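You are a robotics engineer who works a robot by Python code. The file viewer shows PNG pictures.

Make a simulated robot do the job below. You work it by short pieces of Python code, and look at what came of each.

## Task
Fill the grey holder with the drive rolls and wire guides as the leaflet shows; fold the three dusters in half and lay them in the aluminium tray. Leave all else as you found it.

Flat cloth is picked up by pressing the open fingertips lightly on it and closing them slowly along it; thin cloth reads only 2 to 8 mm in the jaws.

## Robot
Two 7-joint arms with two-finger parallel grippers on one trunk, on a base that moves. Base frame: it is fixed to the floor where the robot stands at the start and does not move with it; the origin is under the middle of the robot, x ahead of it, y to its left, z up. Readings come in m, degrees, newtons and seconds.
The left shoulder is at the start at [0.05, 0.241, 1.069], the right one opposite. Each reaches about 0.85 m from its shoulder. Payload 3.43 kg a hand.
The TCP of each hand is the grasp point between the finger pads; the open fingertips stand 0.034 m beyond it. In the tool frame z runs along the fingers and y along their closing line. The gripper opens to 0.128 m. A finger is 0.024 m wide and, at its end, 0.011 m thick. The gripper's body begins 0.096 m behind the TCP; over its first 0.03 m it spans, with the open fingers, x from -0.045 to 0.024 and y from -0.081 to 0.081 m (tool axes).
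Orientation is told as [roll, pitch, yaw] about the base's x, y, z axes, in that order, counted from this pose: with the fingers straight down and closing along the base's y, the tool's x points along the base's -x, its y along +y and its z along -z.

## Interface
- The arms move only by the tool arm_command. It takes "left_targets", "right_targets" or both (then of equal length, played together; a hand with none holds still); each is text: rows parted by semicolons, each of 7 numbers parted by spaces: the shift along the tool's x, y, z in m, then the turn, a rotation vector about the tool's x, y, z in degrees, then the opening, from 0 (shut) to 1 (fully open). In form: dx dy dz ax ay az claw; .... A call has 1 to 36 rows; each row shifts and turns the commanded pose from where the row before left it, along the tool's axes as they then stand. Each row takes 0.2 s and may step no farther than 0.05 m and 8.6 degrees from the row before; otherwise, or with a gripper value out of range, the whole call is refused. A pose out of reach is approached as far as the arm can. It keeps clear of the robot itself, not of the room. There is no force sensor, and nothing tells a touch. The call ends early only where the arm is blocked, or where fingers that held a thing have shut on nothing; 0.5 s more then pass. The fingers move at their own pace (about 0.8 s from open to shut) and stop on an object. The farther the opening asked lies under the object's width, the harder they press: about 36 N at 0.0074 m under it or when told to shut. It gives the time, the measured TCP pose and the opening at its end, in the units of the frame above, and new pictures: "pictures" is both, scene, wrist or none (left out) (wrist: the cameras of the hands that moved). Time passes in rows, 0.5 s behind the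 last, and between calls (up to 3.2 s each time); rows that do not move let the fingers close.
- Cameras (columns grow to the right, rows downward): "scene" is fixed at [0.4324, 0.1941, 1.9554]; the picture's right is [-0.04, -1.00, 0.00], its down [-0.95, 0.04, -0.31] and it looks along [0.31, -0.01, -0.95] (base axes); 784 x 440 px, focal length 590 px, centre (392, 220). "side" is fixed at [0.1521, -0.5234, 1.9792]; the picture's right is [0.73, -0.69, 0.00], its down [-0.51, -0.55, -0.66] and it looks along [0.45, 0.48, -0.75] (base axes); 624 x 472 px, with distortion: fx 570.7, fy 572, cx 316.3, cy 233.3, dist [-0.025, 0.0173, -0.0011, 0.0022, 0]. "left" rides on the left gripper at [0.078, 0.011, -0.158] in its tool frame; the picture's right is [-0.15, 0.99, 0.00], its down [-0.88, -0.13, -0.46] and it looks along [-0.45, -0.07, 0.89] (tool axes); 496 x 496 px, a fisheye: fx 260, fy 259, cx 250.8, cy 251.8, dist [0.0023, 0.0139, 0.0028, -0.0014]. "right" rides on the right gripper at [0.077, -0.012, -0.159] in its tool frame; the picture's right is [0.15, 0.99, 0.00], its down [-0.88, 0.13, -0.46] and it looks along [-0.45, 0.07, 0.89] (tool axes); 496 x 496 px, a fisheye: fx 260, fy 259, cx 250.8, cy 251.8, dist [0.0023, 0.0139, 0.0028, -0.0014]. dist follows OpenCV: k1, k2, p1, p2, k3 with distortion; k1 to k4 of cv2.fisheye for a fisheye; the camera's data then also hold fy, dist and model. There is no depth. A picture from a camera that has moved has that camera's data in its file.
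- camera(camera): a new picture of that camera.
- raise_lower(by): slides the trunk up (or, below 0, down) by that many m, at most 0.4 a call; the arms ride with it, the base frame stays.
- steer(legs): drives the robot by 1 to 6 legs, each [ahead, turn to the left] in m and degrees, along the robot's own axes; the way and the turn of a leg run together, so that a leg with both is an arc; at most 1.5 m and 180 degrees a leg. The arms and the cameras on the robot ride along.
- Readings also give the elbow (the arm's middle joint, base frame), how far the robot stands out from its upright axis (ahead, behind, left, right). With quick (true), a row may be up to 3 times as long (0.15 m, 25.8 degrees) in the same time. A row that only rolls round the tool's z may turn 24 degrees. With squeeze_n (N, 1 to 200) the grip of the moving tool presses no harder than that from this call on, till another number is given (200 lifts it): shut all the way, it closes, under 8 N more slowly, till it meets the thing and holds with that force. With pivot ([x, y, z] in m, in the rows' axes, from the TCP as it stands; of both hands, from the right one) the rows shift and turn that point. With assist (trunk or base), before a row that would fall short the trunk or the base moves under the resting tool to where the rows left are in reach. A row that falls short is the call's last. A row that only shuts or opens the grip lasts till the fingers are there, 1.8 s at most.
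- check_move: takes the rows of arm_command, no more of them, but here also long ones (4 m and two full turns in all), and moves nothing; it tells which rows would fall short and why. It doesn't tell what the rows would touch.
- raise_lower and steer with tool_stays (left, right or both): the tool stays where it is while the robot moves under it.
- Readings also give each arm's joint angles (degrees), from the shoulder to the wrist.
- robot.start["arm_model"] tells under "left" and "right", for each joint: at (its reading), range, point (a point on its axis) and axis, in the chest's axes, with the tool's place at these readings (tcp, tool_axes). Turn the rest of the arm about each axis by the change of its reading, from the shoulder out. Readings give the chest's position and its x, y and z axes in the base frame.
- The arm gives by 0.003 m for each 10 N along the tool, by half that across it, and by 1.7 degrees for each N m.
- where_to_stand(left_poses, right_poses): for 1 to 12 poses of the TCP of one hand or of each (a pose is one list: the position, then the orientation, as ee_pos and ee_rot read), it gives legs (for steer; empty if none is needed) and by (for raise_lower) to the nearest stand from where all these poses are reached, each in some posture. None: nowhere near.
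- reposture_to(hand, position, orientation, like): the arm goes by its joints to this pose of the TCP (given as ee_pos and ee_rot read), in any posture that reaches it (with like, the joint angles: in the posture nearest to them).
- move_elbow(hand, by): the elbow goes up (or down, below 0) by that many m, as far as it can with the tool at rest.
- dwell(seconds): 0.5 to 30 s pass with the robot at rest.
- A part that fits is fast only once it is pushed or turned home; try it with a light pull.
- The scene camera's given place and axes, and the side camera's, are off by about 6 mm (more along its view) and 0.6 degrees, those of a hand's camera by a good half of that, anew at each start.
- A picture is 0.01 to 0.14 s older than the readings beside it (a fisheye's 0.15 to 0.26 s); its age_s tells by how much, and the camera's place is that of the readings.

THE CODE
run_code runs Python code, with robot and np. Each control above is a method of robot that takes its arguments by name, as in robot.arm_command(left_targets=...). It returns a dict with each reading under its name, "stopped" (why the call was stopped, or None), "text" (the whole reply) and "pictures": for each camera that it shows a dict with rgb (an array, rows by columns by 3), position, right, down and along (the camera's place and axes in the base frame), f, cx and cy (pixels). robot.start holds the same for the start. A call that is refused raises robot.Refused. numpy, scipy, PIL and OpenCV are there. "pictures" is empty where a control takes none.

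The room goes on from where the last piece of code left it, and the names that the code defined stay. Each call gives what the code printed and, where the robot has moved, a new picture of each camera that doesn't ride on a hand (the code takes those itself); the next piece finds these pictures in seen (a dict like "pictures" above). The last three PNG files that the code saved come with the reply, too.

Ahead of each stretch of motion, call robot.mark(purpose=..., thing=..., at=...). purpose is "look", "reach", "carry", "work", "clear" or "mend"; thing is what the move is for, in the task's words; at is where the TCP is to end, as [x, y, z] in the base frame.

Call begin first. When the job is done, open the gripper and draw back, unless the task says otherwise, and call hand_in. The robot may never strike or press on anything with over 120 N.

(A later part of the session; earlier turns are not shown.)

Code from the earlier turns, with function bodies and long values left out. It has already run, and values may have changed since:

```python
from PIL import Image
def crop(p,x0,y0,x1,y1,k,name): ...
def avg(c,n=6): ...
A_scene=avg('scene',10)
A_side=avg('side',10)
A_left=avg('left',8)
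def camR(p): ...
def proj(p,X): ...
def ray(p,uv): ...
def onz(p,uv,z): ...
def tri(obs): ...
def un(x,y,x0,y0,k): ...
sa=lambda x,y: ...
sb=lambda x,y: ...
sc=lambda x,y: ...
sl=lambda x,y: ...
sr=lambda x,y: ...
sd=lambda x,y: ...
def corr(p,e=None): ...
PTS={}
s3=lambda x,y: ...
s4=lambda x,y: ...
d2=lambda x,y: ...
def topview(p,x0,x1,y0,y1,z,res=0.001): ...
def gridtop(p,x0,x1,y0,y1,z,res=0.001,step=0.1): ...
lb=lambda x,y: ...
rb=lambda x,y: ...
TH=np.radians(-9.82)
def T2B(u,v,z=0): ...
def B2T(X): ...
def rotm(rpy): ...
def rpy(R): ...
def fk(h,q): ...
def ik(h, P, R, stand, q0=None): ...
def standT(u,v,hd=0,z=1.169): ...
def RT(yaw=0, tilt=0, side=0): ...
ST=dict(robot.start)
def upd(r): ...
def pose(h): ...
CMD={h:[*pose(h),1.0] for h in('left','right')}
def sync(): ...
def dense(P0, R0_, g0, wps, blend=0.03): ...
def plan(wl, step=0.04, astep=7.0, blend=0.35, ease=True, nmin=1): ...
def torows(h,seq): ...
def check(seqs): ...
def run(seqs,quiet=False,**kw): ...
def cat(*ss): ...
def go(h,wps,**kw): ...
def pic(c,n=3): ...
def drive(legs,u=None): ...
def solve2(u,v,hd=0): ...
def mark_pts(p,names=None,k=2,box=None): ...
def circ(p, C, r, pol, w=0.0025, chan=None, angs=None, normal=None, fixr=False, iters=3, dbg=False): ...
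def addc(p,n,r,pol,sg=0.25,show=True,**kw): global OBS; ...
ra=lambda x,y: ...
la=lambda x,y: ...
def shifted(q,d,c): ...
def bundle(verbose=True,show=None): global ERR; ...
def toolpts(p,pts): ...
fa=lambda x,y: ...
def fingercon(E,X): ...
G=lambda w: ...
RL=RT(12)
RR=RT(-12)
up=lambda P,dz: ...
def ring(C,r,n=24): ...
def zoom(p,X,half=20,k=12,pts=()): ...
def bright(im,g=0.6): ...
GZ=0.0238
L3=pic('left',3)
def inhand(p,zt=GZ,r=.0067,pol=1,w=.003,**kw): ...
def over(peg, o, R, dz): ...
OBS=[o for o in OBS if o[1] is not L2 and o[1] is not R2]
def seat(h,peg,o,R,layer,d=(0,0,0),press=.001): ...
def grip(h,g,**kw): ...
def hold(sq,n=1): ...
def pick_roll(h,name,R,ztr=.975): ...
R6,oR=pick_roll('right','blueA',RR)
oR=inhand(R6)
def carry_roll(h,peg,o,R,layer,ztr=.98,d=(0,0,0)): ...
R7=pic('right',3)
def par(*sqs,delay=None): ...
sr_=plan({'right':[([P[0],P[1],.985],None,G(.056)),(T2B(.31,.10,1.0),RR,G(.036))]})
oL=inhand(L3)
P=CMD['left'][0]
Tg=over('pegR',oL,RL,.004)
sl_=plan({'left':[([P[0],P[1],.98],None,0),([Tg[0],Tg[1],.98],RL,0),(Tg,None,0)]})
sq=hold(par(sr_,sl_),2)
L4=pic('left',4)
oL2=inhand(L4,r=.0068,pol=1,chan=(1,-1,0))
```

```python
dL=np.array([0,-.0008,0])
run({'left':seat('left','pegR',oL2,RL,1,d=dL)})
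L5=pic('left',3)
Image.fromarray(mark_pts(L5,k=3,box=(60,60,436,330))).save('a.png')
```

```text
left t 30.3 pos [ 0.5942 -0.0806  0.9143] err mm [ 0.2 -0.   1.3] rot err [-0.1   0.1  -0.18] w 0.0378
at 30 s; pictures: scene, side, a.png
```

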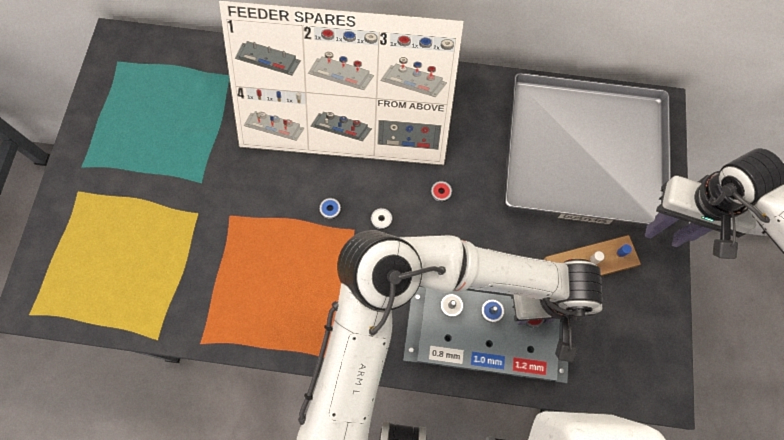

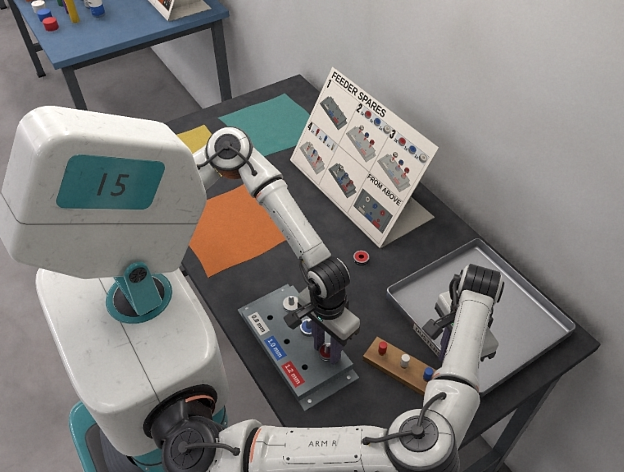

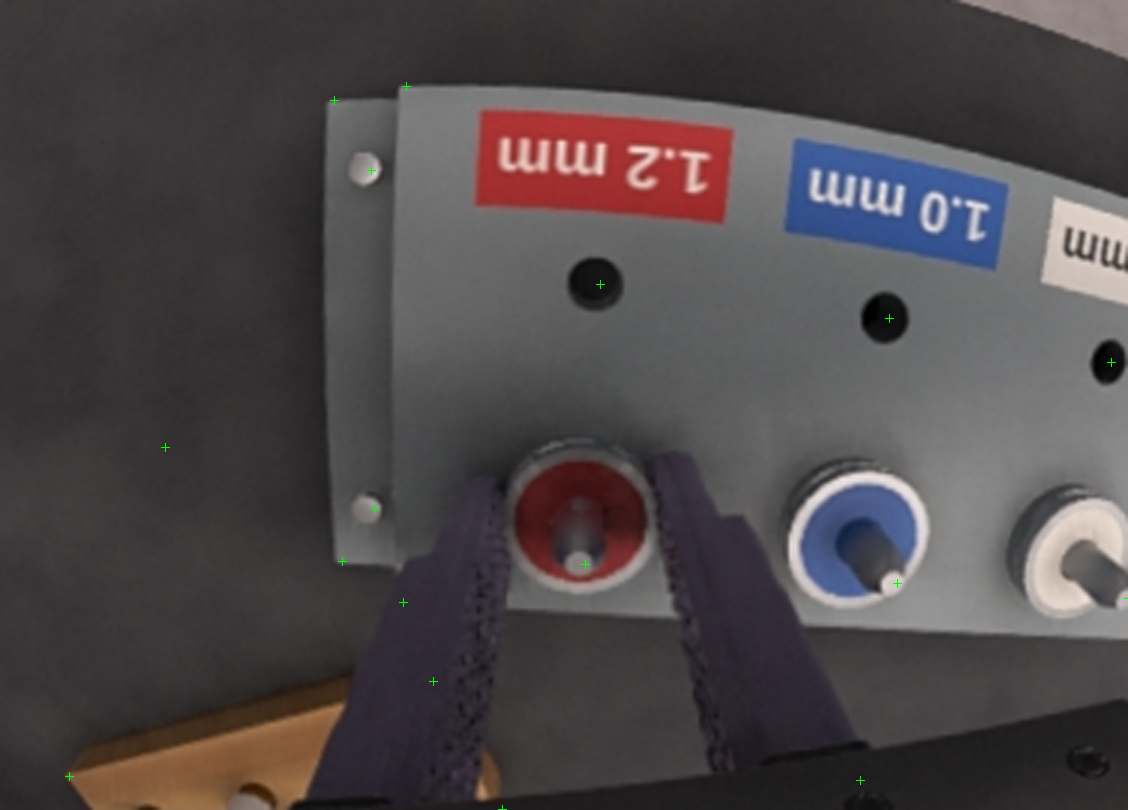

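```python
robot.mark(purpose='clear',thing='red drive roll',at=up(CMD['left'][0],.06).tolist())
grip('left',G(.056))
P=CMD['left'][0];Tg=up(PTS['redA'],GZ)
txt=check(plan({'left':[([P[0],P[1],.975],None,.44),([Tg[0],Tg[1],.975],RL,.44),(Tg,None,.44)]}));print(txt)
assert 'every row' in txt
robot.mark(purpose='reach',thing='second red drive roll',at=Tg.tolist())
L6,oL=pick_roll('left','redA',RL)
Image.fromarray(mark_pts(L6,k=2)).save('a.png')
```

```text
left t 31.1 pos [ 0.5943 -0.0808  0.9122] err mm [ 0.3 -0.2 -0.8] rot err [-0.1   0.1  -0.18] w 0.0558
every row is in reach
left t 34.5 pos [0.8544 0.0678 0.8879] err mm [ 0.3 -0.4 -0.6] rot err [-0.1   0.1  -0.28] w 0.0558
left t 35.7 pos [0.8546 0.0685 0.8882] err mm [ 0.5  0.3 -0.3] rot err [-0.1  -0.   -0.18] w 0.0386
in hand mm [-0.02 -0.03 23.8 ] r 6.84 48
at 36 s; pictures: scene, side, a.png
```

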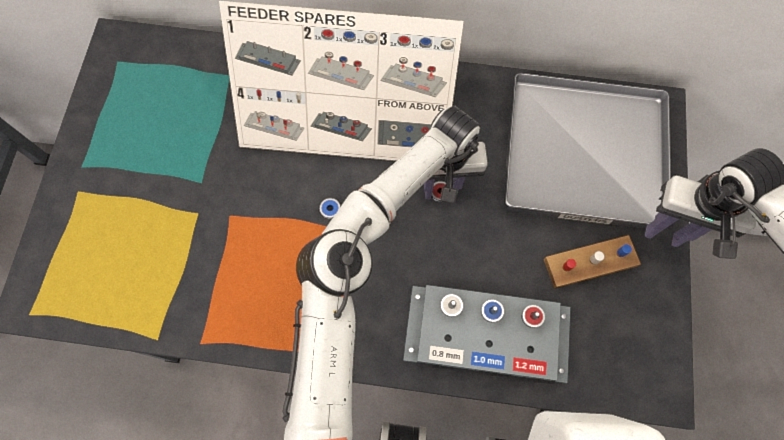

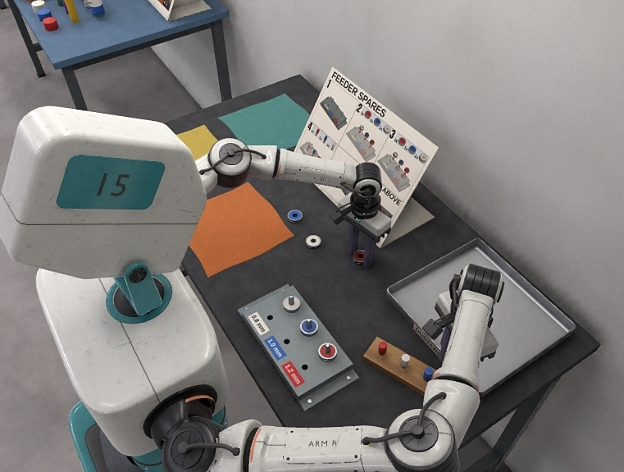

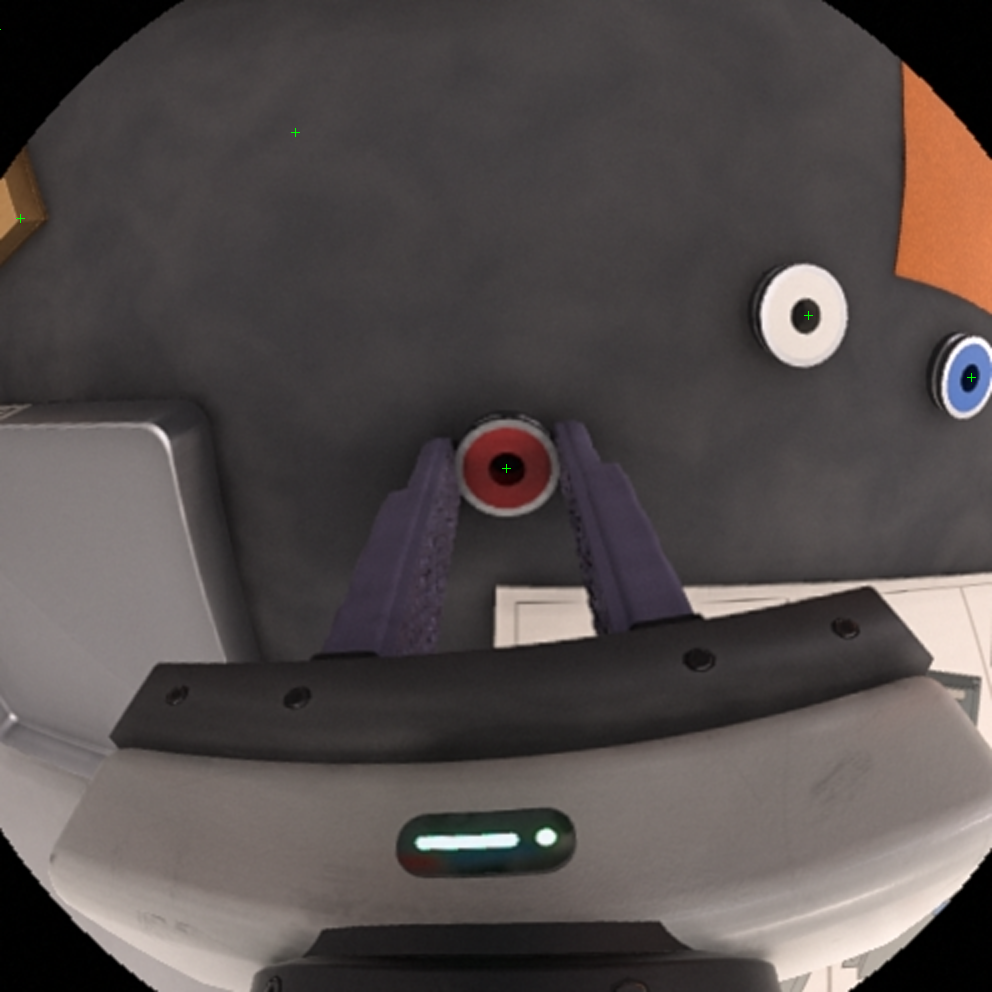

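```python
dL=np.array([0,-.001,0])
robot.mark(purpose='carry',thing='second red drive roll',at=up(over('pegR',oL,RL,0),-.025).tolist())
run(carry_roll('left','pegR',oL,RL,2,d=dL))
L7=pic('left',3)
Image.fromarray(mark_pts(L7,k=3,box=(60,60,436,330))).save('a.png')
```

```text
left t 39.8 pos [ 0.5934 -0.0802  0.9261] err mm [-0.2  0.3  1.1] rot err [-0.1   0.1  -0.28] w 0.0386
at 40 s; pictures: scene, side, a.png
```

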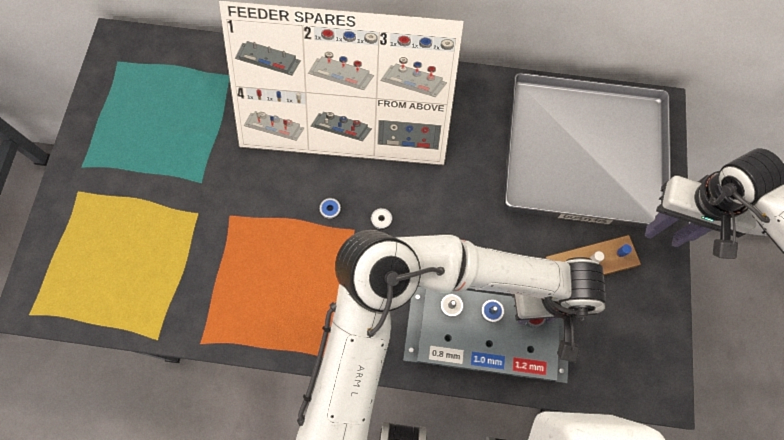

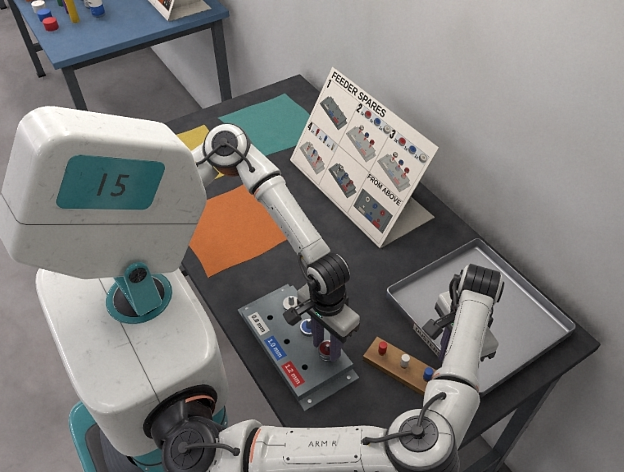

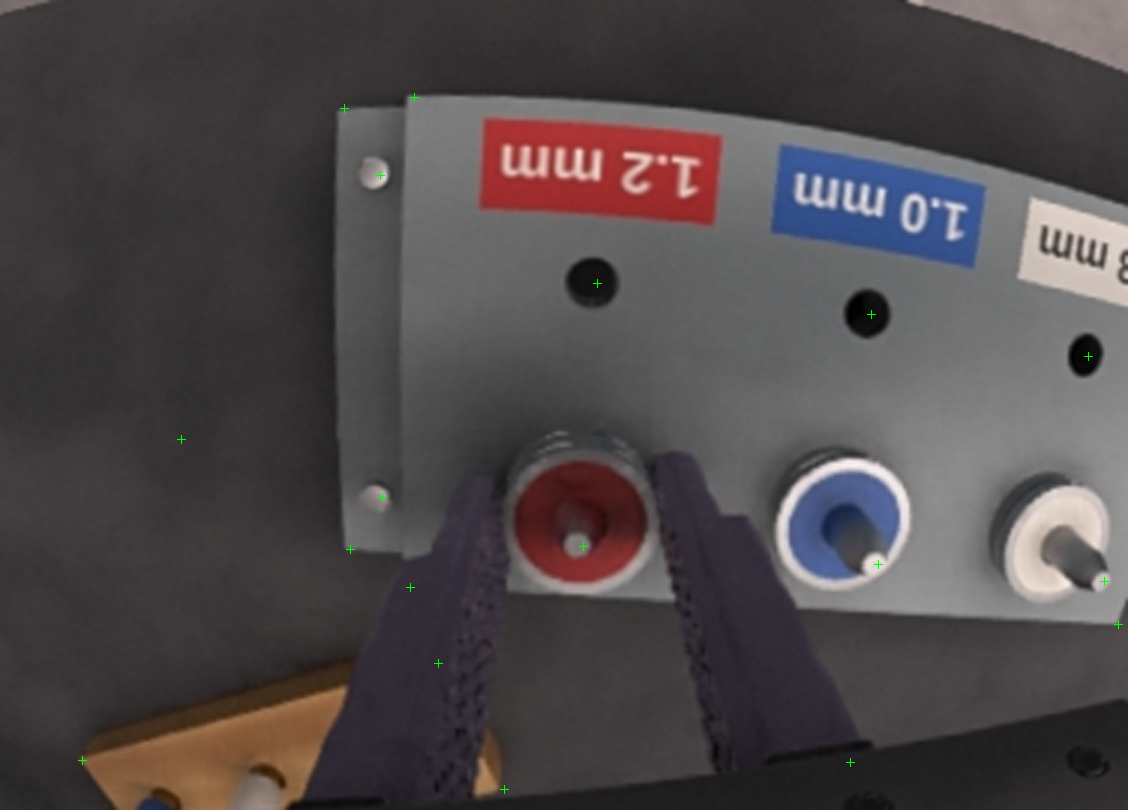

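```python
robot.mark(purpose='clear',thing='second red drive roll',at=up(CMD['left'][0],.05).tolist())
grip('left',G(.056))
robot.mark(purpose='reach',thing='second blue drive roll',at=up(PTS['blueB'],GZ).tolist())
L8,oL=pick_roll('left','blueB',RL)
assert .036<ST['left_gripper_width']<.041 and np.hypot(*oL[:2])<.002
robot.mark(purpose='carry',thing='second blue drive roll',at=up(over('pegB',oL,RL,0),-.025).tolist())
run(carry_roll('left','pegB',oL,RL,2,d=dL))
L9=pic('left',3)
Image.fromarray(mark_pts(L9,k=3,box=(60,60,436,330))).save('a.png')
```

```text
left t 40.7 pos [ 0.5936 -0.0802  0.9245] err mm [-0.   0.3 -0.5] rot err [-0.1   0.1  -0.28] w 0.0558
left t 44.6 pos [0.8274 0.2904 0.8882] err mm [ 0.6  0.3 -0.3] rot err [-0.1  -0.   -0.28] w 0.0558
left t 46.0 pos [0.8274 0.2902 0.8882] err mm [ 0.6  0.1 -0.3] rot err [-0.2  -0.01 -0.28] w 0.0386
in hand mm [ 0.04 -0.03 23.8 ] r 6.91 48
left t 50.5 pos [ 0.6071 -0.0065  0.9261] err mm [0.4 0.4 1.1] rot err [-0.1   0.1  -0.28] w 0.0386
at 51 s; pictures: scene, side, a.png
```

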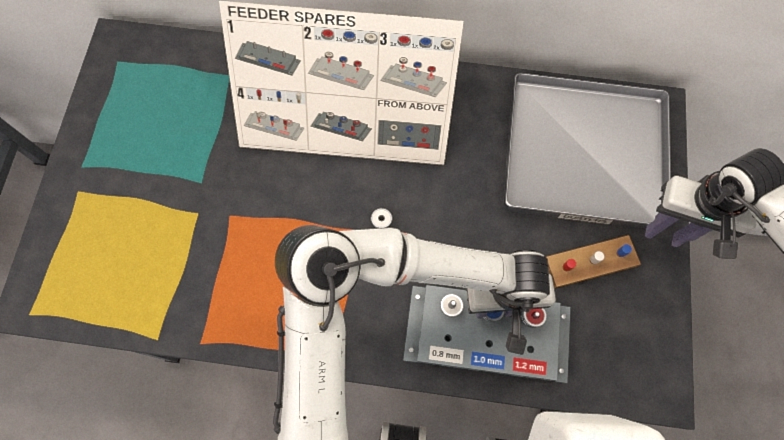

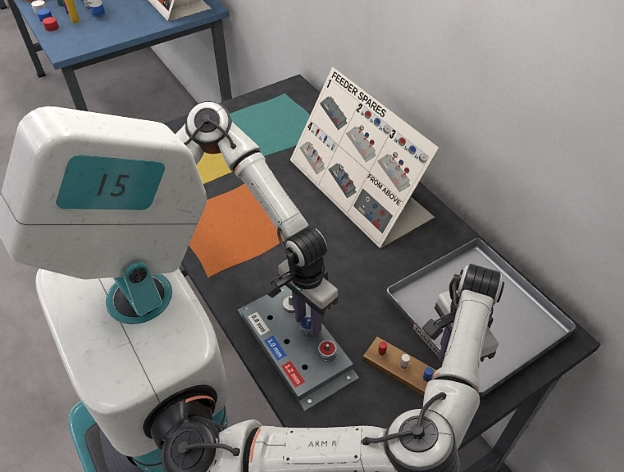

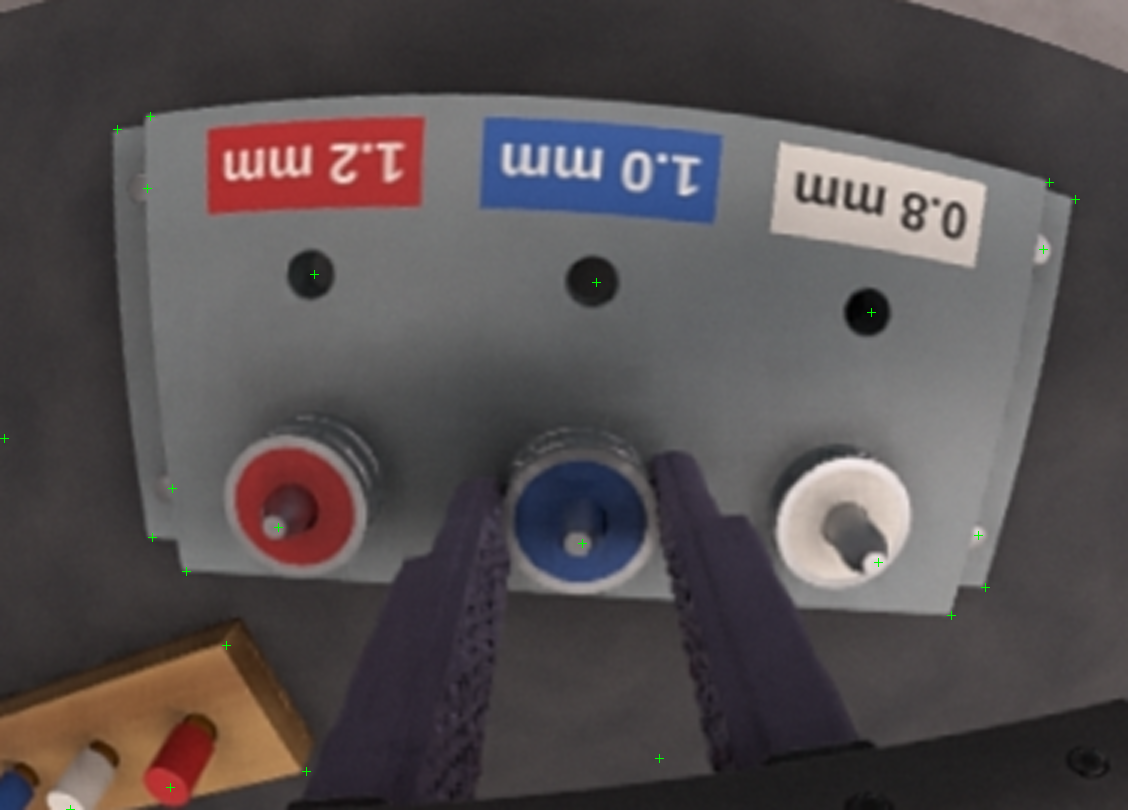

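```python
robot.mark(purpose='clear',thing='second blue drive roll',at=up(CMD['left'][0],.05).tolist())
grip('left',G(.056))
robot.mark(purpose='reach',thing='second white drive roll',at=up(PTS['whiteB'],GZ).tolist())
L10,oL=pick_roll('left','whiteB',RL)
assert .036<ST['left_gripper_width']<.041 and np.hypot(*oL[:2])<.002
robot.mark(purpose='carry',thing='second white drive roll',at=up(over('pegW',oL,RL,0),-.025).tolist())
run(carry_roll('left','pegW',oL,RL,2,d=dL))
L11=pic('left',3);R8=pic('right',5);R8['stand']=1
Image.fromarray(mark_pts(L11,k=3,box=(60,60,436,330))).save('a.png')
Image.fromarray(mark_pts(R8,k=5,box=(200,50,480,250))).save('b.png')
```

```text
left t 51.3 pos [ 0.6074 -0.0055  0.9245] err mm [ 0.7  1.4 -0.5] rot err [-0.1   0.1  -0.28] w 0.0566
left t 54.5 pos [0.8027 0.1904 0.8882] err mm [ 1.3  0.8 -0.2] rot err [-0.1   0.1  -0.28] w 0.0566
left t 55.8 pos [0.8029 0.1904 0.8884] err mm [ 1.5  0.8 -0. ] rot err [-0.2   0.09 -0.28] w 0.039
in hand mm [ 1.12 -0.06 23.8 ] r 6.87 48
left t 59.5 pos [0.6215 0.0672 0.9263] err mm [0.4 0.2 1.3] rot err [-0.21  0.19 -0.28] w 0.039
at 60 s; pictures: scene, side, a.png, b.png
```

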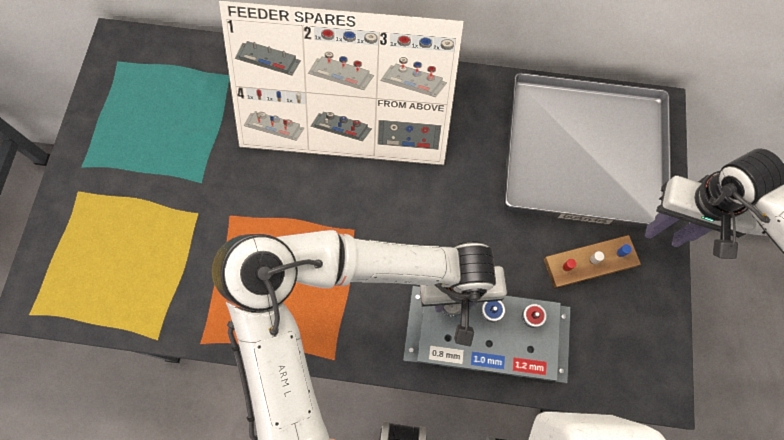

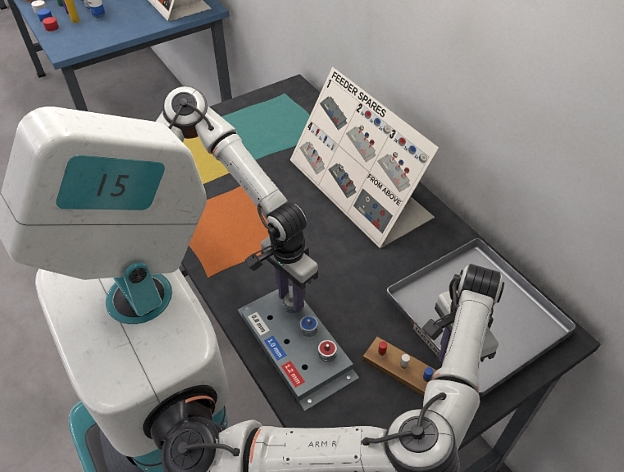

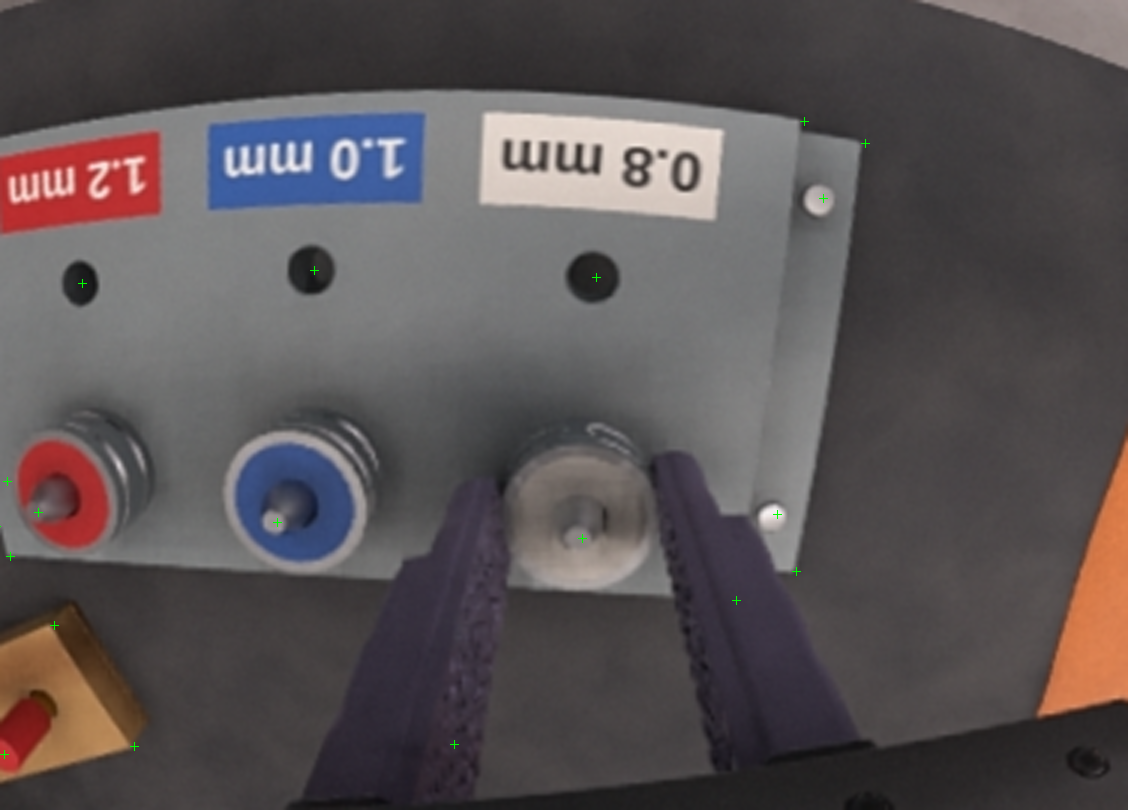

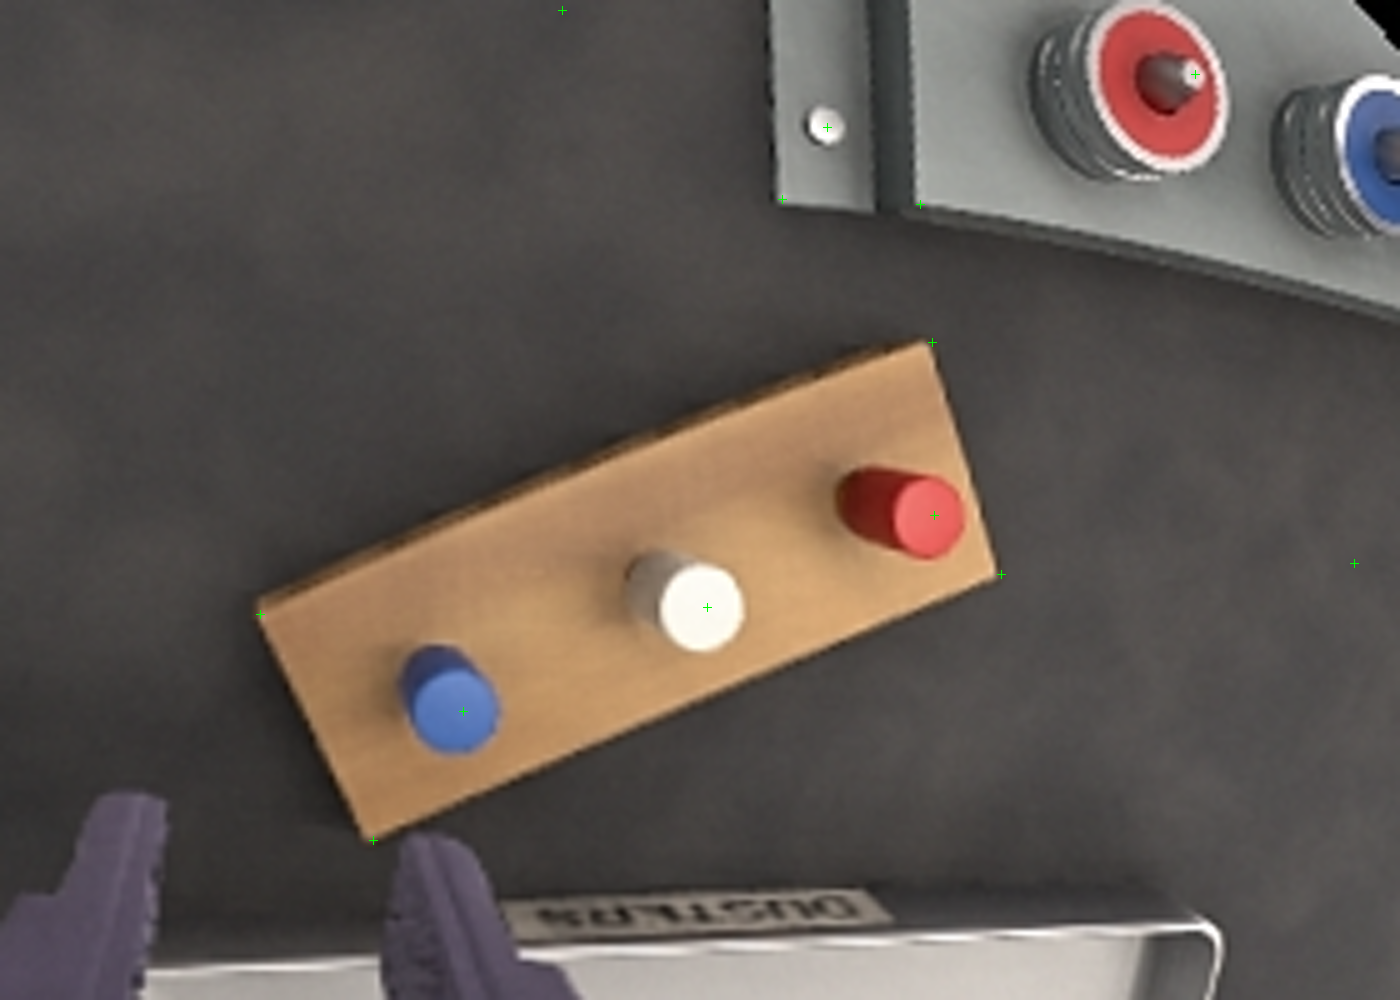

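```python
addc(R8,'gW',.0085,-1,w=.003,chan=(0,0,1));addc(R8,'gB',.0085,-1,w=.003,chan=(0,0,1));addc(R8,'gR',.0085,-1,w=.003,chan=(1,-1,0.3))
addc(R8,'pegR',.003,-1,w=.0015,chan=(0,1,0))
bundle(show=['gR','gW','gB','holeR','holeB','holeW','wb1'])
ims=[]
for p,n,h_,k in[(L9,'gR',28,10),(A_left,'gW',20,14),(A_side,'gW',14,20)]:
    ims.append(zoom(p,up(PTS[n],-.017),h_,k,ring(PTS[n],.0085,12)+ring(up(PTS[n],-.026),.0085,12)+ring(up(PTS[n],-.034),.006,8)))
Image.fromarray(bright(np.hstack(ims),.8)).save('a.png')
crop(A_scene,232,82,312,150,14,'b.png')
```

```text
right gW [-0.1 -1.   0. ] r 8.85 rms 0.1 48
right gB [-0.6 -1.6  0. ] r 8.07 rms 0.15 42
right gR [ 0.1 -1.6  0. ] r 8.1 rms 0.07 44
right pegR [ 0.  -0.6  0. ] r 2.94 rms 0.14 48
cost 26.837663525029896 399 stands [ 0.673   0.9389  0.0089  0.0002 -0.0003  0.0842]
scene [ 1.9061  0.0554 -3.9139] [ 0.4042  0.4181 -0.0619] [2.7 3.1 1.5]
side [-0.9203 -0.3353 -7.036 ] [ 0.1045 -0.2657 -0.076 ] [3.  2.7 2. ]
left [-1.0597  0.0951  1.2331] [-0.0177  0.0209 -0.0457] [0.5 0.6 0.9]
right [-2.8037  1.7828  2.0288] [ 0.0659 -0.1112  0.007 ] [0.5 0.5 0.9]
pic shifts [[0.1, -0.1, 0.0], [-0.1, 0.1, -0.0], [0.2, -0.3, 0.1], [-0.1, -0.7, -0.0], [0.2, 0.1, -0.1], [-0.2, 0.1, -0.1], [-0.1, 0.1, -0.0], [0.0, -0.1, 0.1], [-0.0, 0.3, -0.0], [0.1, 0.3, 0.1]]
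gR [ 0.6857 -0.1569  0.9049] [0.2561 0.2393] [0.5 0.5 1. ] [0.2, 0.2, 0.5, 0.2, 0.3, 0.2]
gW [ 0.6976 -0.2106  0.9051] [0.277  0.1884] [0.6 0.5 1. ] [0.1, 0.2, 0.1, 0.2, 0.0, 0.0]
gB [ 0.7091 -0.2646  0.9051] [0.2976 0.1372] [0.6 0.5 1. ] [0.1, 0.4, 0.3, 0.2, 0.2]
holeR [ 0.5363 -0.0698  0.8779] [0.0941 0.2996] [0.5 0.4 0.9] [0.2, 0.1, 0.1, 0.0, 0.2, 0.0, 0.0, 0.1, 0.1]
holeB [0.5496 0.004  0.8779] [0.0946 0.3746] [0.5 0.4 0.9] [0.1, 0.1, 0.1, 0.1, 0.1, 0.1, 0.0]
holeW [0.5628 0.0779 0.8778] [0.095  0.4497] [0.5 0.4 0.9] [0.1, 0.2, 0.0, 0.2, 0.1, 0.0]
wb1 [ 0.7082 -0.1211  0.8713] [0.2722 0.2784] [1.  0.8 1.5] [0.6, 1.0, 0.2]
at 60 s; pictures: a.png, b.png
```

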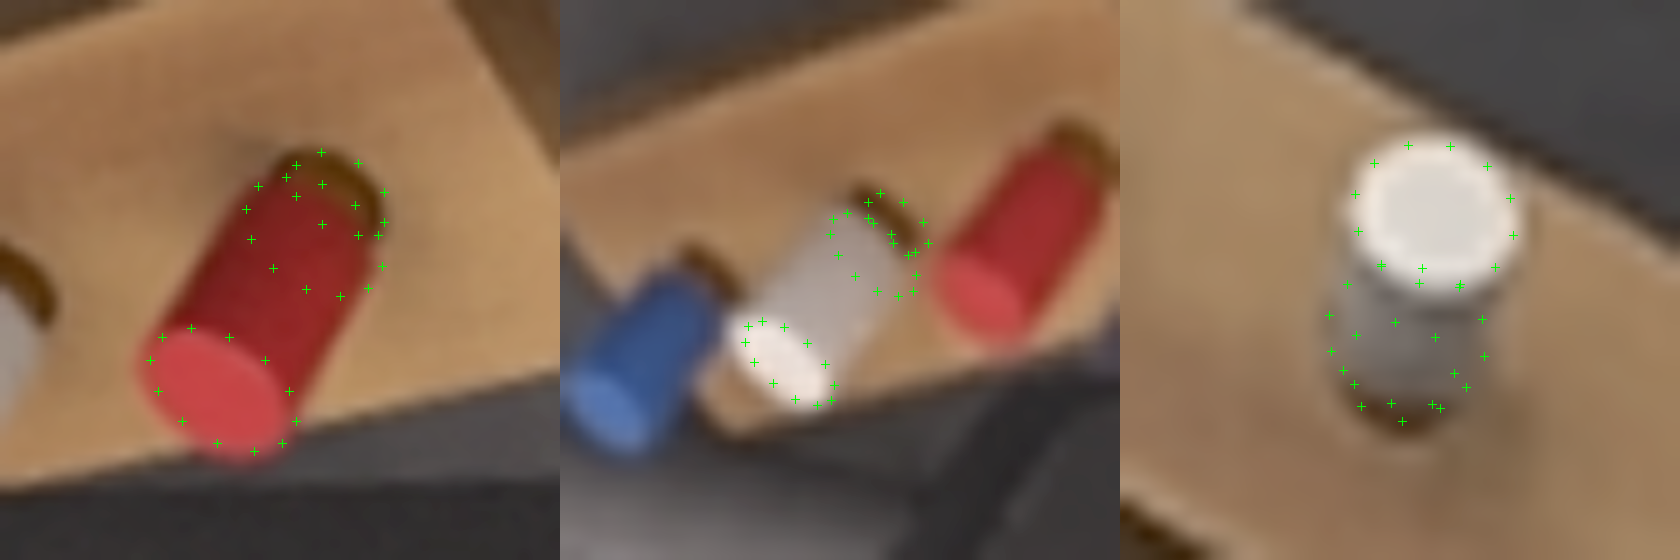

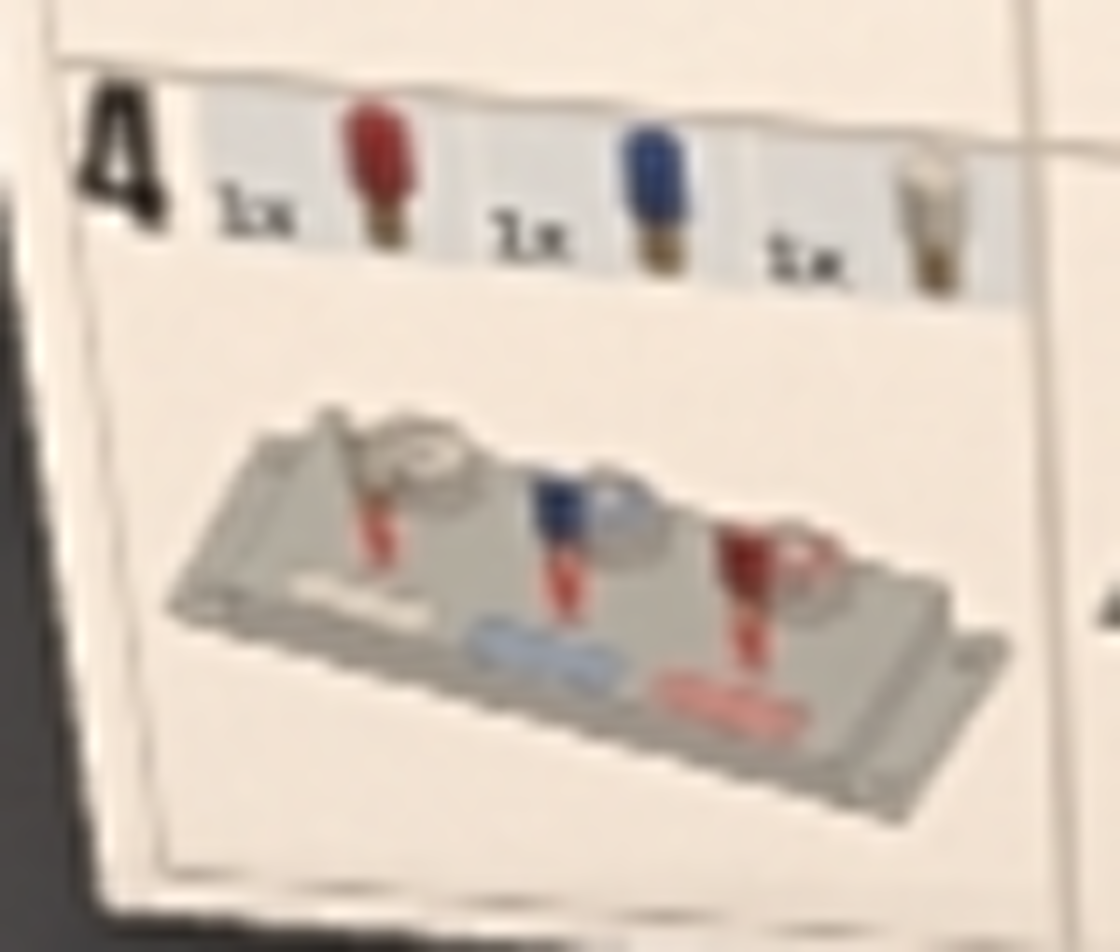

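```python
robot.mark(purpose='clear',thing='second white drive roll',at=T2B(.2,.72,1.02).tolist())
grip('left',G(.056))
sync()
P=CMD['left'][0];A=np.array([P[0],P[1],.99]);B=T2B(.2,.72,1.02)
N=13
ss=(1-np.cos(np.pi*np.arange(1,N+1)/N))/2*0.35+0.65*np.arange(1,N+1)/N
rowsL=[(up(P,dz),CMD['left'][1],G(.056)) for dz in(.015,.04,A[2]-P[2])]+[(A+(B-A)*s,RT(12+258*s),G(.05)) for s in ss]
print(np.max(np.diff(ss))*258)
GG=0.012
sr_=plan({'right':[(up(PTS['gB'],.065),RR,G(.034)),(up(PTS['gB'],.044),RR,G(.034))]},step=.015)
sq=hold(par({'left':rowsL},sr_,delay={'right':6}),1)
print(len(sq['left']),len(sr_['right']))
print(robot.check_move(**{h+'_targets':torows(h,s) for h,s in sq.items()})['text'])
```

```text
left t 60.4 pos [0.6223 0.0674 0.9249] err mm [ 1.2  0.4 -0.1] rot err [ 0.3   0.11 -0.28] w 0.0558
23.784462227055663
17 6
every row is in reach
at 60 s; pictures: scene, side
```

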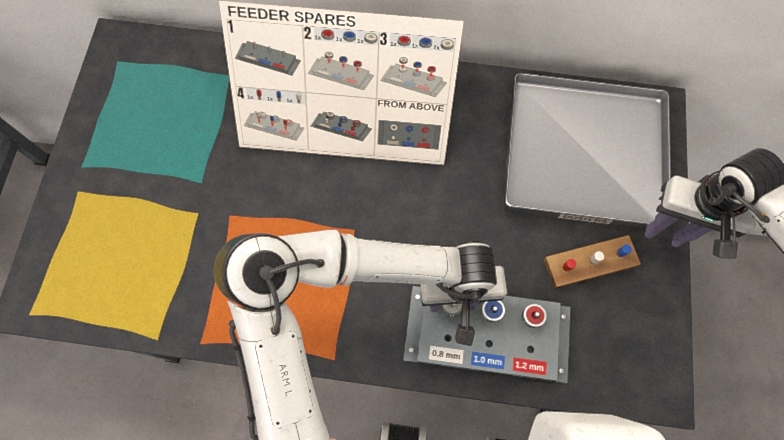

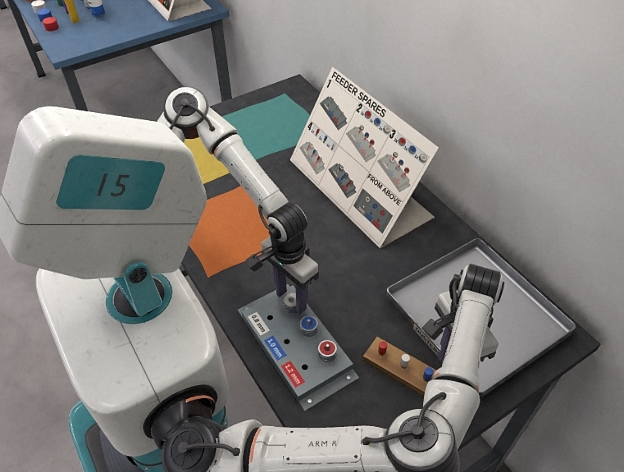

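```python
def tipP(u,v,z,R): return T2B(u,v,z)-R@[0,0,.034]
qL=np.array([112,25,-115,100,-70,70,140.]);qR=qL.copy()
def test(st,us,vc,z,tilt,sep=.19):
    o=[]
    for h,sg,q0 in(('left',1,qL),('right',-1,qR)):
        R=RT(-90*sg,tilt);q,e=ik(h,tipP(us,vc+sg*sep/2,z,R),R,st,q0)
        el=fk(h,q)[2][3]
        o.append(f'{q.round(0)} e={e:.1f} el={el.round(2)}')
    print(us,vc,z,tilt,*o)
print('orange');test(standT(-.25,.775),.155,.775,.853,0);test(standT(-.25,.775),.155,.775,1.05,0)
print('green');test(standT(-.16,1.09),.463,1.09,.853,0);test(standT(-.18,1.09),.463,1.09,.853,0)
print('tray')
for u,z,t in[(.62,.97,55),(.60,.97,50),(.56,.97,45),(.53,.875,45),(.43,.875,35),(.40,1.05,20)]: test(standT(-.19,.22),u,.2,z,t)
```

```text
orange
0.155 0.775 0.853 0 [ 110.   24. -122.  109.  -79.   63.  167.] e=0.0 el=[0.33 0.35 0.09] [ 110.   24. -122.  109.  -79.   63.  167.] e=0.0 el=[ 0.33 -0.35  0.09]
0.155 0.775 1.05 0 [ 129.   27. -110.  103.  -56.   84.  158.] e=0.0 el=[0.28 0.37 0.17] [ 129.   27. -110.  103.  -56.   84.  158.] e=0.0 el=[ 0.28 -0.37  0.17]
green
0.463 1.09 0.853 0 [  93.    2. -115.   36.  -68.   78.  121.] e=0.0 el=[0.36 0.23 0.01] [  93.    2. -115.   35.  -68.   78.  121.] e=0.0 el=[ 0.36 -0.23  0.01]
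0.463 1.09 0.853 0 [  87.  -10. -115.    8.  -66.   84.  107.] e=0.9 el=[ 0.35  0.17 -0.02] [  87.  -10. -115.    8.  -67.   84.  107.] e=1.0 el=[ 0.35 -0.17 -0.02]
tray
0.62 0.2 0.97 55 [ 100.    4. -124.   52. -117.   39.  166.] e=0.0 el=[0.36 0.25 0.04] [ 100.   11. -122.   57. -121.   38.  165.] e=0.0 el=[ 0.35 -0.28  0.04]
0.6 0.2 0.97 50 [ 103.    5. -124.   55. -109.   42.  161.] e=0.0 el=[0.35 0.25 0.06] [ 103.   12. -123.   60. -112.   41.  160.] e=0.0 el=[ 0.35 -0.29  0.06]
0.56 0.2 0.97 45 [ 106.    9. -122.   65. -106.   47.  161.] e=0.0 el=[0.35 0.27 0.08] [ 107.   15. -122.   69. -108.   46.  159.] e=0.0 el=[ 0.34 -0.31  0.08]
0.53 0.2 0.875 45 [  90.   14. -110.   72. -131.   53.  170.] e=0.0 el=[ 0.35  0.3  -0.01] [  92.   20. -113.   76. -130.   50.  170.] e=0.0 el=[ 0.35 -0.33  0.  ]
0.43 0.2 0.875 35 [  89.   23. -102.   92. -127.   68.  170.] e=0.0 el=[ 0.34  0.34 -0.01] [  93.   28. -107.   95. -125.   63.  170.] e=0.0 el=[ 0.33 -0.37  0.01]
0.4 0.2 1.05 20 [ 122.   16. -113.   79.  -74.   73.  148.] e=0.0 el=[0.31 0.31 0.15] [ 123.   22. -114.   83.  -75.   73.  146.] e=0.0 el=[ 0.3  -0.34  0.15]
at 60 s; pictures: none, as the robot has not moved
```

```python
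def relP(a,l,z,R): return tipP(-0.2295+a,0.37+l,z,R)
for yaw in (270,258):
    seq=[rowsL[2]]+[(A+(B-A)*s,RT(12+(yaw-12)*s),.4) for s in(.33,.66,1)]
    poses=[(.42,.095,1.0,0),(.42,.095,.853,0),(.45,.095,1.02,0),(.6,.095,1.03,25),(.80,.095,.97,50),(.76,.095,.92,50),(.70,.095,.875,45),(.62,.095,.875,35),(.56,.095,.95,30),(.45,.095,1.0,0)]
    for a,l,z,t in poses:
        R=RT(yaw,t);seq.append((relP(a,l,z,R),R,.4))
    print(yaw,robot.check_move(left_targets=torows('left',seq))['text'])
```

```text
270 every row is in reach
258 every row is in reach
at 60 s; pictures: scene, side
```

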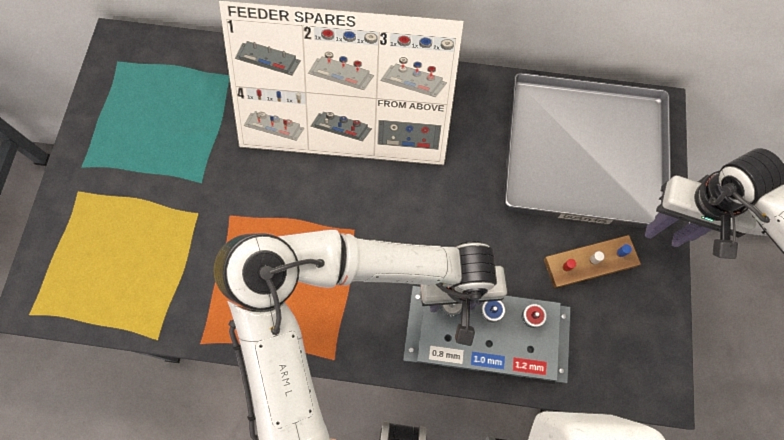

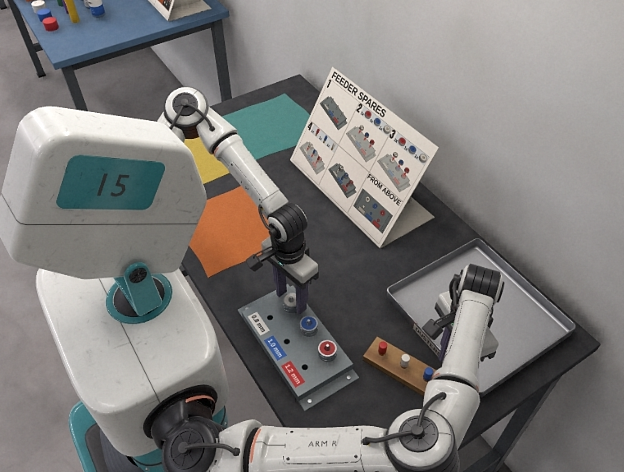

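```python
robot.mark(purpose='reach',thing='blue wire guide',at=up(PTS['gB'],GG).tolist())
run(sq,quick=True)
print(ST['left_joint angles'],ST['left_elbow'])
R9=pic('right',4);R9['stand']=1;L12=pic('left',3)
addc(R9,'gB',.0083,-1,w=.003,chan=(0,0,1))
Image.fromarray(mark_pts(R9,k=3,box=(60,60,436,330))).save('a.png')
Image.fromarray(mark_pts(L12,k=2)).save('b.png')
```

```text
left t 64.3 pos [0.7108 0.3284 1.0185] err mm [-1.6  2.1 -1.5] rot err [-0.44 -0.23  0.32] w 0.0499
right t 64.3 pos [ 0.709  -0.265   0.9492] err mm [-0.1 -0.4  0.1] rot err [ 0.09 -0.04  0.12] w 0.0328
[129.7, 65.1, -123.2, 105.1, -73.8, 89.0, 125.8] [0.485, 0.53, 1.252]
right gB [ 1.  -0.1  0. ] r 9.67 rms 0.21 32
at 64 s; pictures: scene, side, a.png, b.png
```

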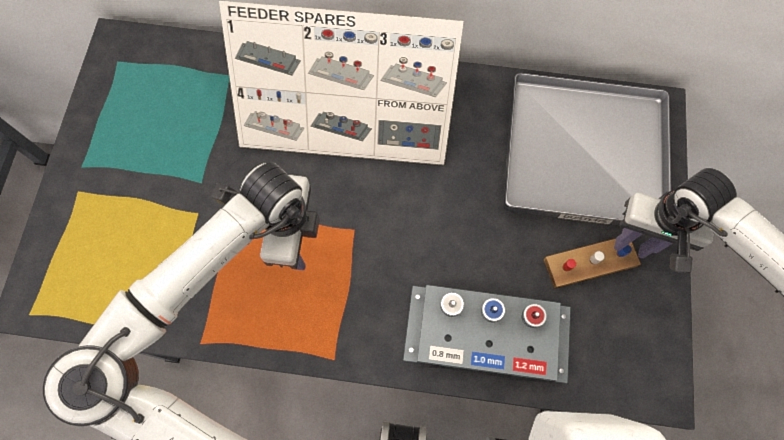

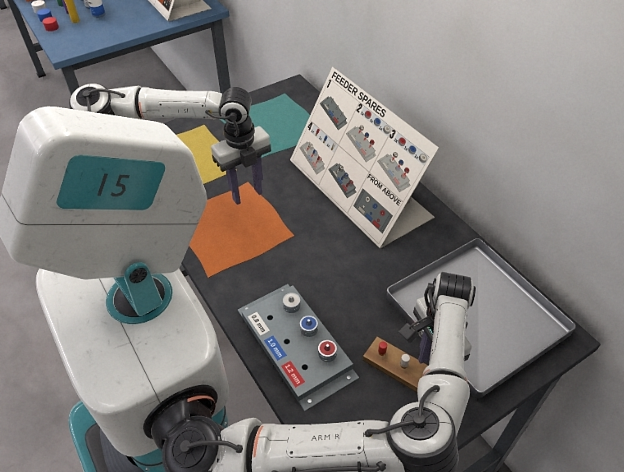

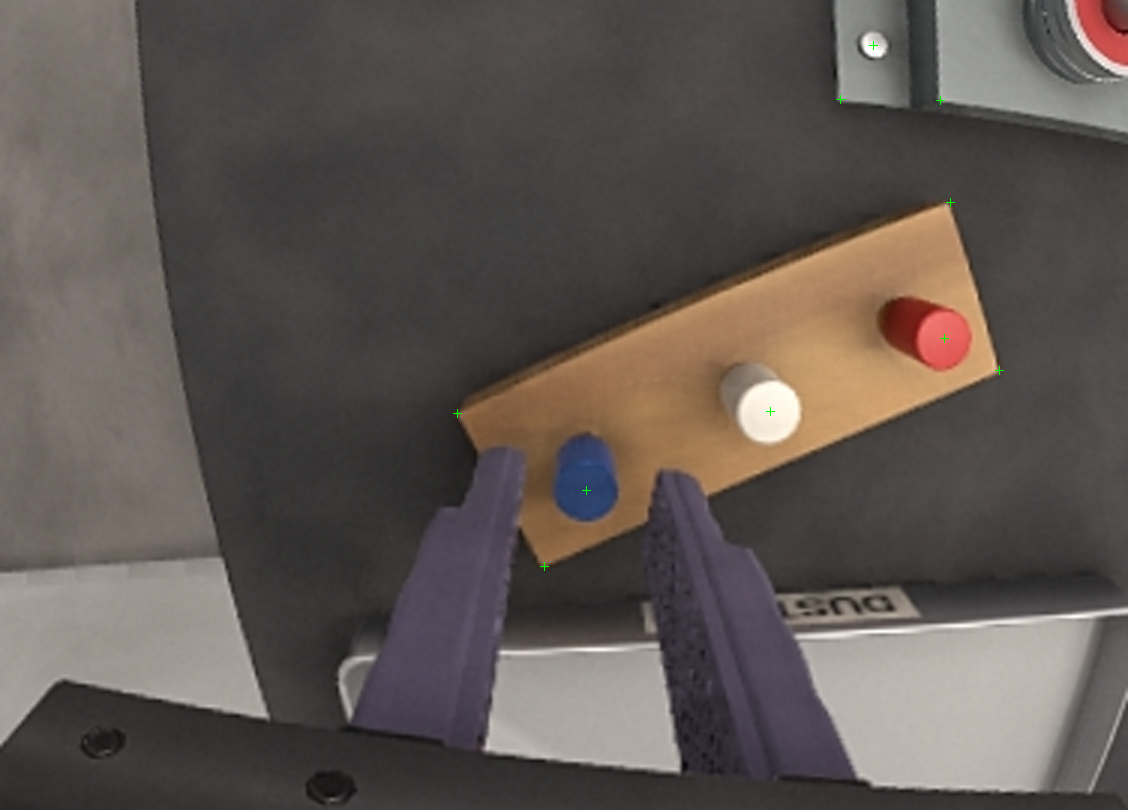

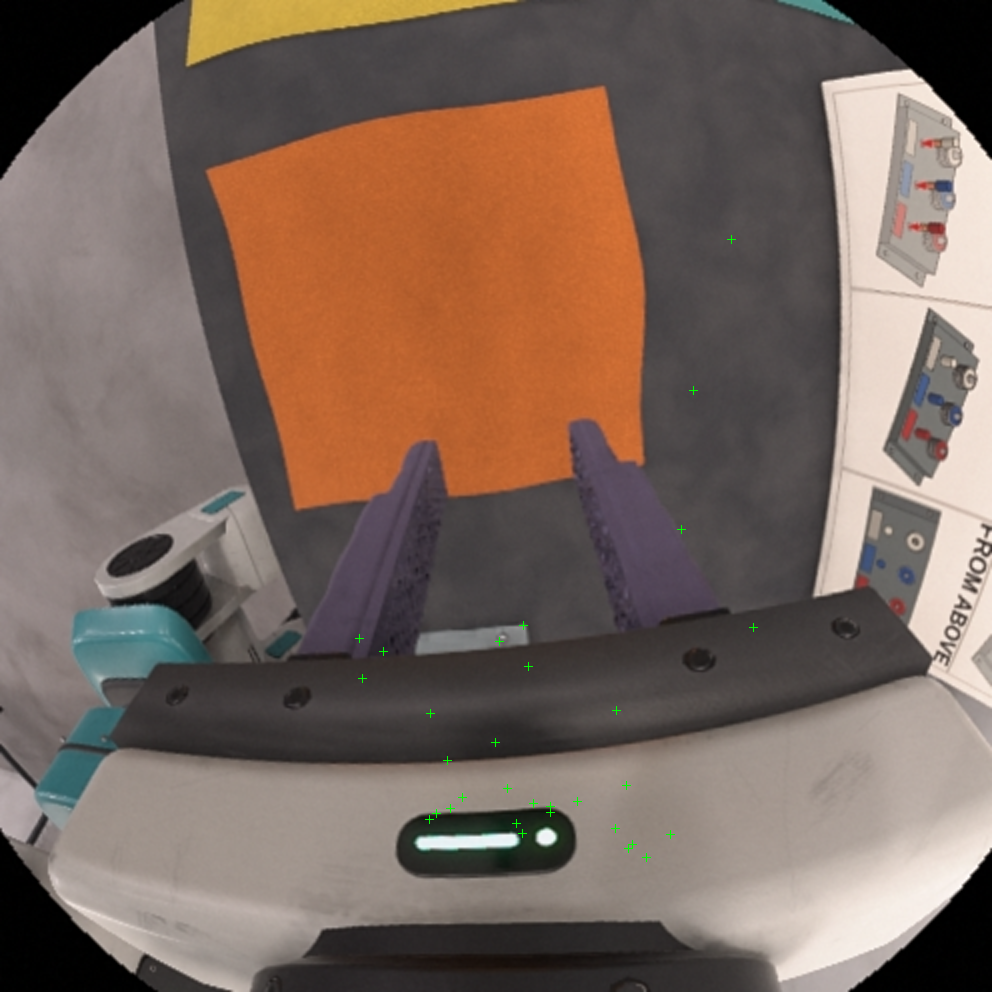

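```python
OBS=[o for o in OBS if o[1] is not R9]
fw=np.r_[-90:91:6]+np.degrees(TH)-12
for n,ch in(('gB',(-1,0,1)),('gW',(0,0,1)),('gR',(1,-1,0))):
    c=circ(R9,PTS[n],.0085,-1,w=.002,chan=ch,angs=fw+{'gB':0,'gW':40,'gR':70}[n]);print(n,(c['C']-PTS[n])*1000,c['r'],c['n'])
Tg=up(PTS['gB'],GG)
run({'right':[(up(Tg,dz),RR,G(.034)) for dz in(.022,.010,.003,0)]})
grip('right',0,squeeze_n=30)
R10=pic('right',4)
def gpts(p,o=(0,0,0),d=(0,0,1),Lh=.026,Ls=.047):
    P,R=p['tool'];C=P+R@(np.array(o)+[0,0,GG]);a=R@np.array(d)
    return ring(C,.0085,16)+ring(C+a*Lh,.0085,16)+ring(C+a*Ls,.006,12)
Image.fromarray(bright(zoom(R10,toolpts(R10,[(0,0,.025)])[0],32,14,gpts(R10)),.7)).save('a.png')
```

```text
gB [ 0.3426 -0.3626  0.    ] 0.008890164023858876 31
gW [ 0.2145 -0.2135  0.    ] 0.008751713623958294 31
gR [ 0.2457 -0.2651  0.    ] 0.008867039464205015 31
right t 65.3 pos [ 0.7092 -0.2647  0.9171] err mm [ 0.1 -0.1 -0. ] rot err [0.04 0.09 0.12] w 0.0328
right t 66.7 pos [ 0.7091 -0.2647  0.917 ] err mm [ 0.  -0.1 -0.1] rot err [ 0.    0.   -0.38] w 0.0168
at 67 s; pictures: scene, side, a.png
```

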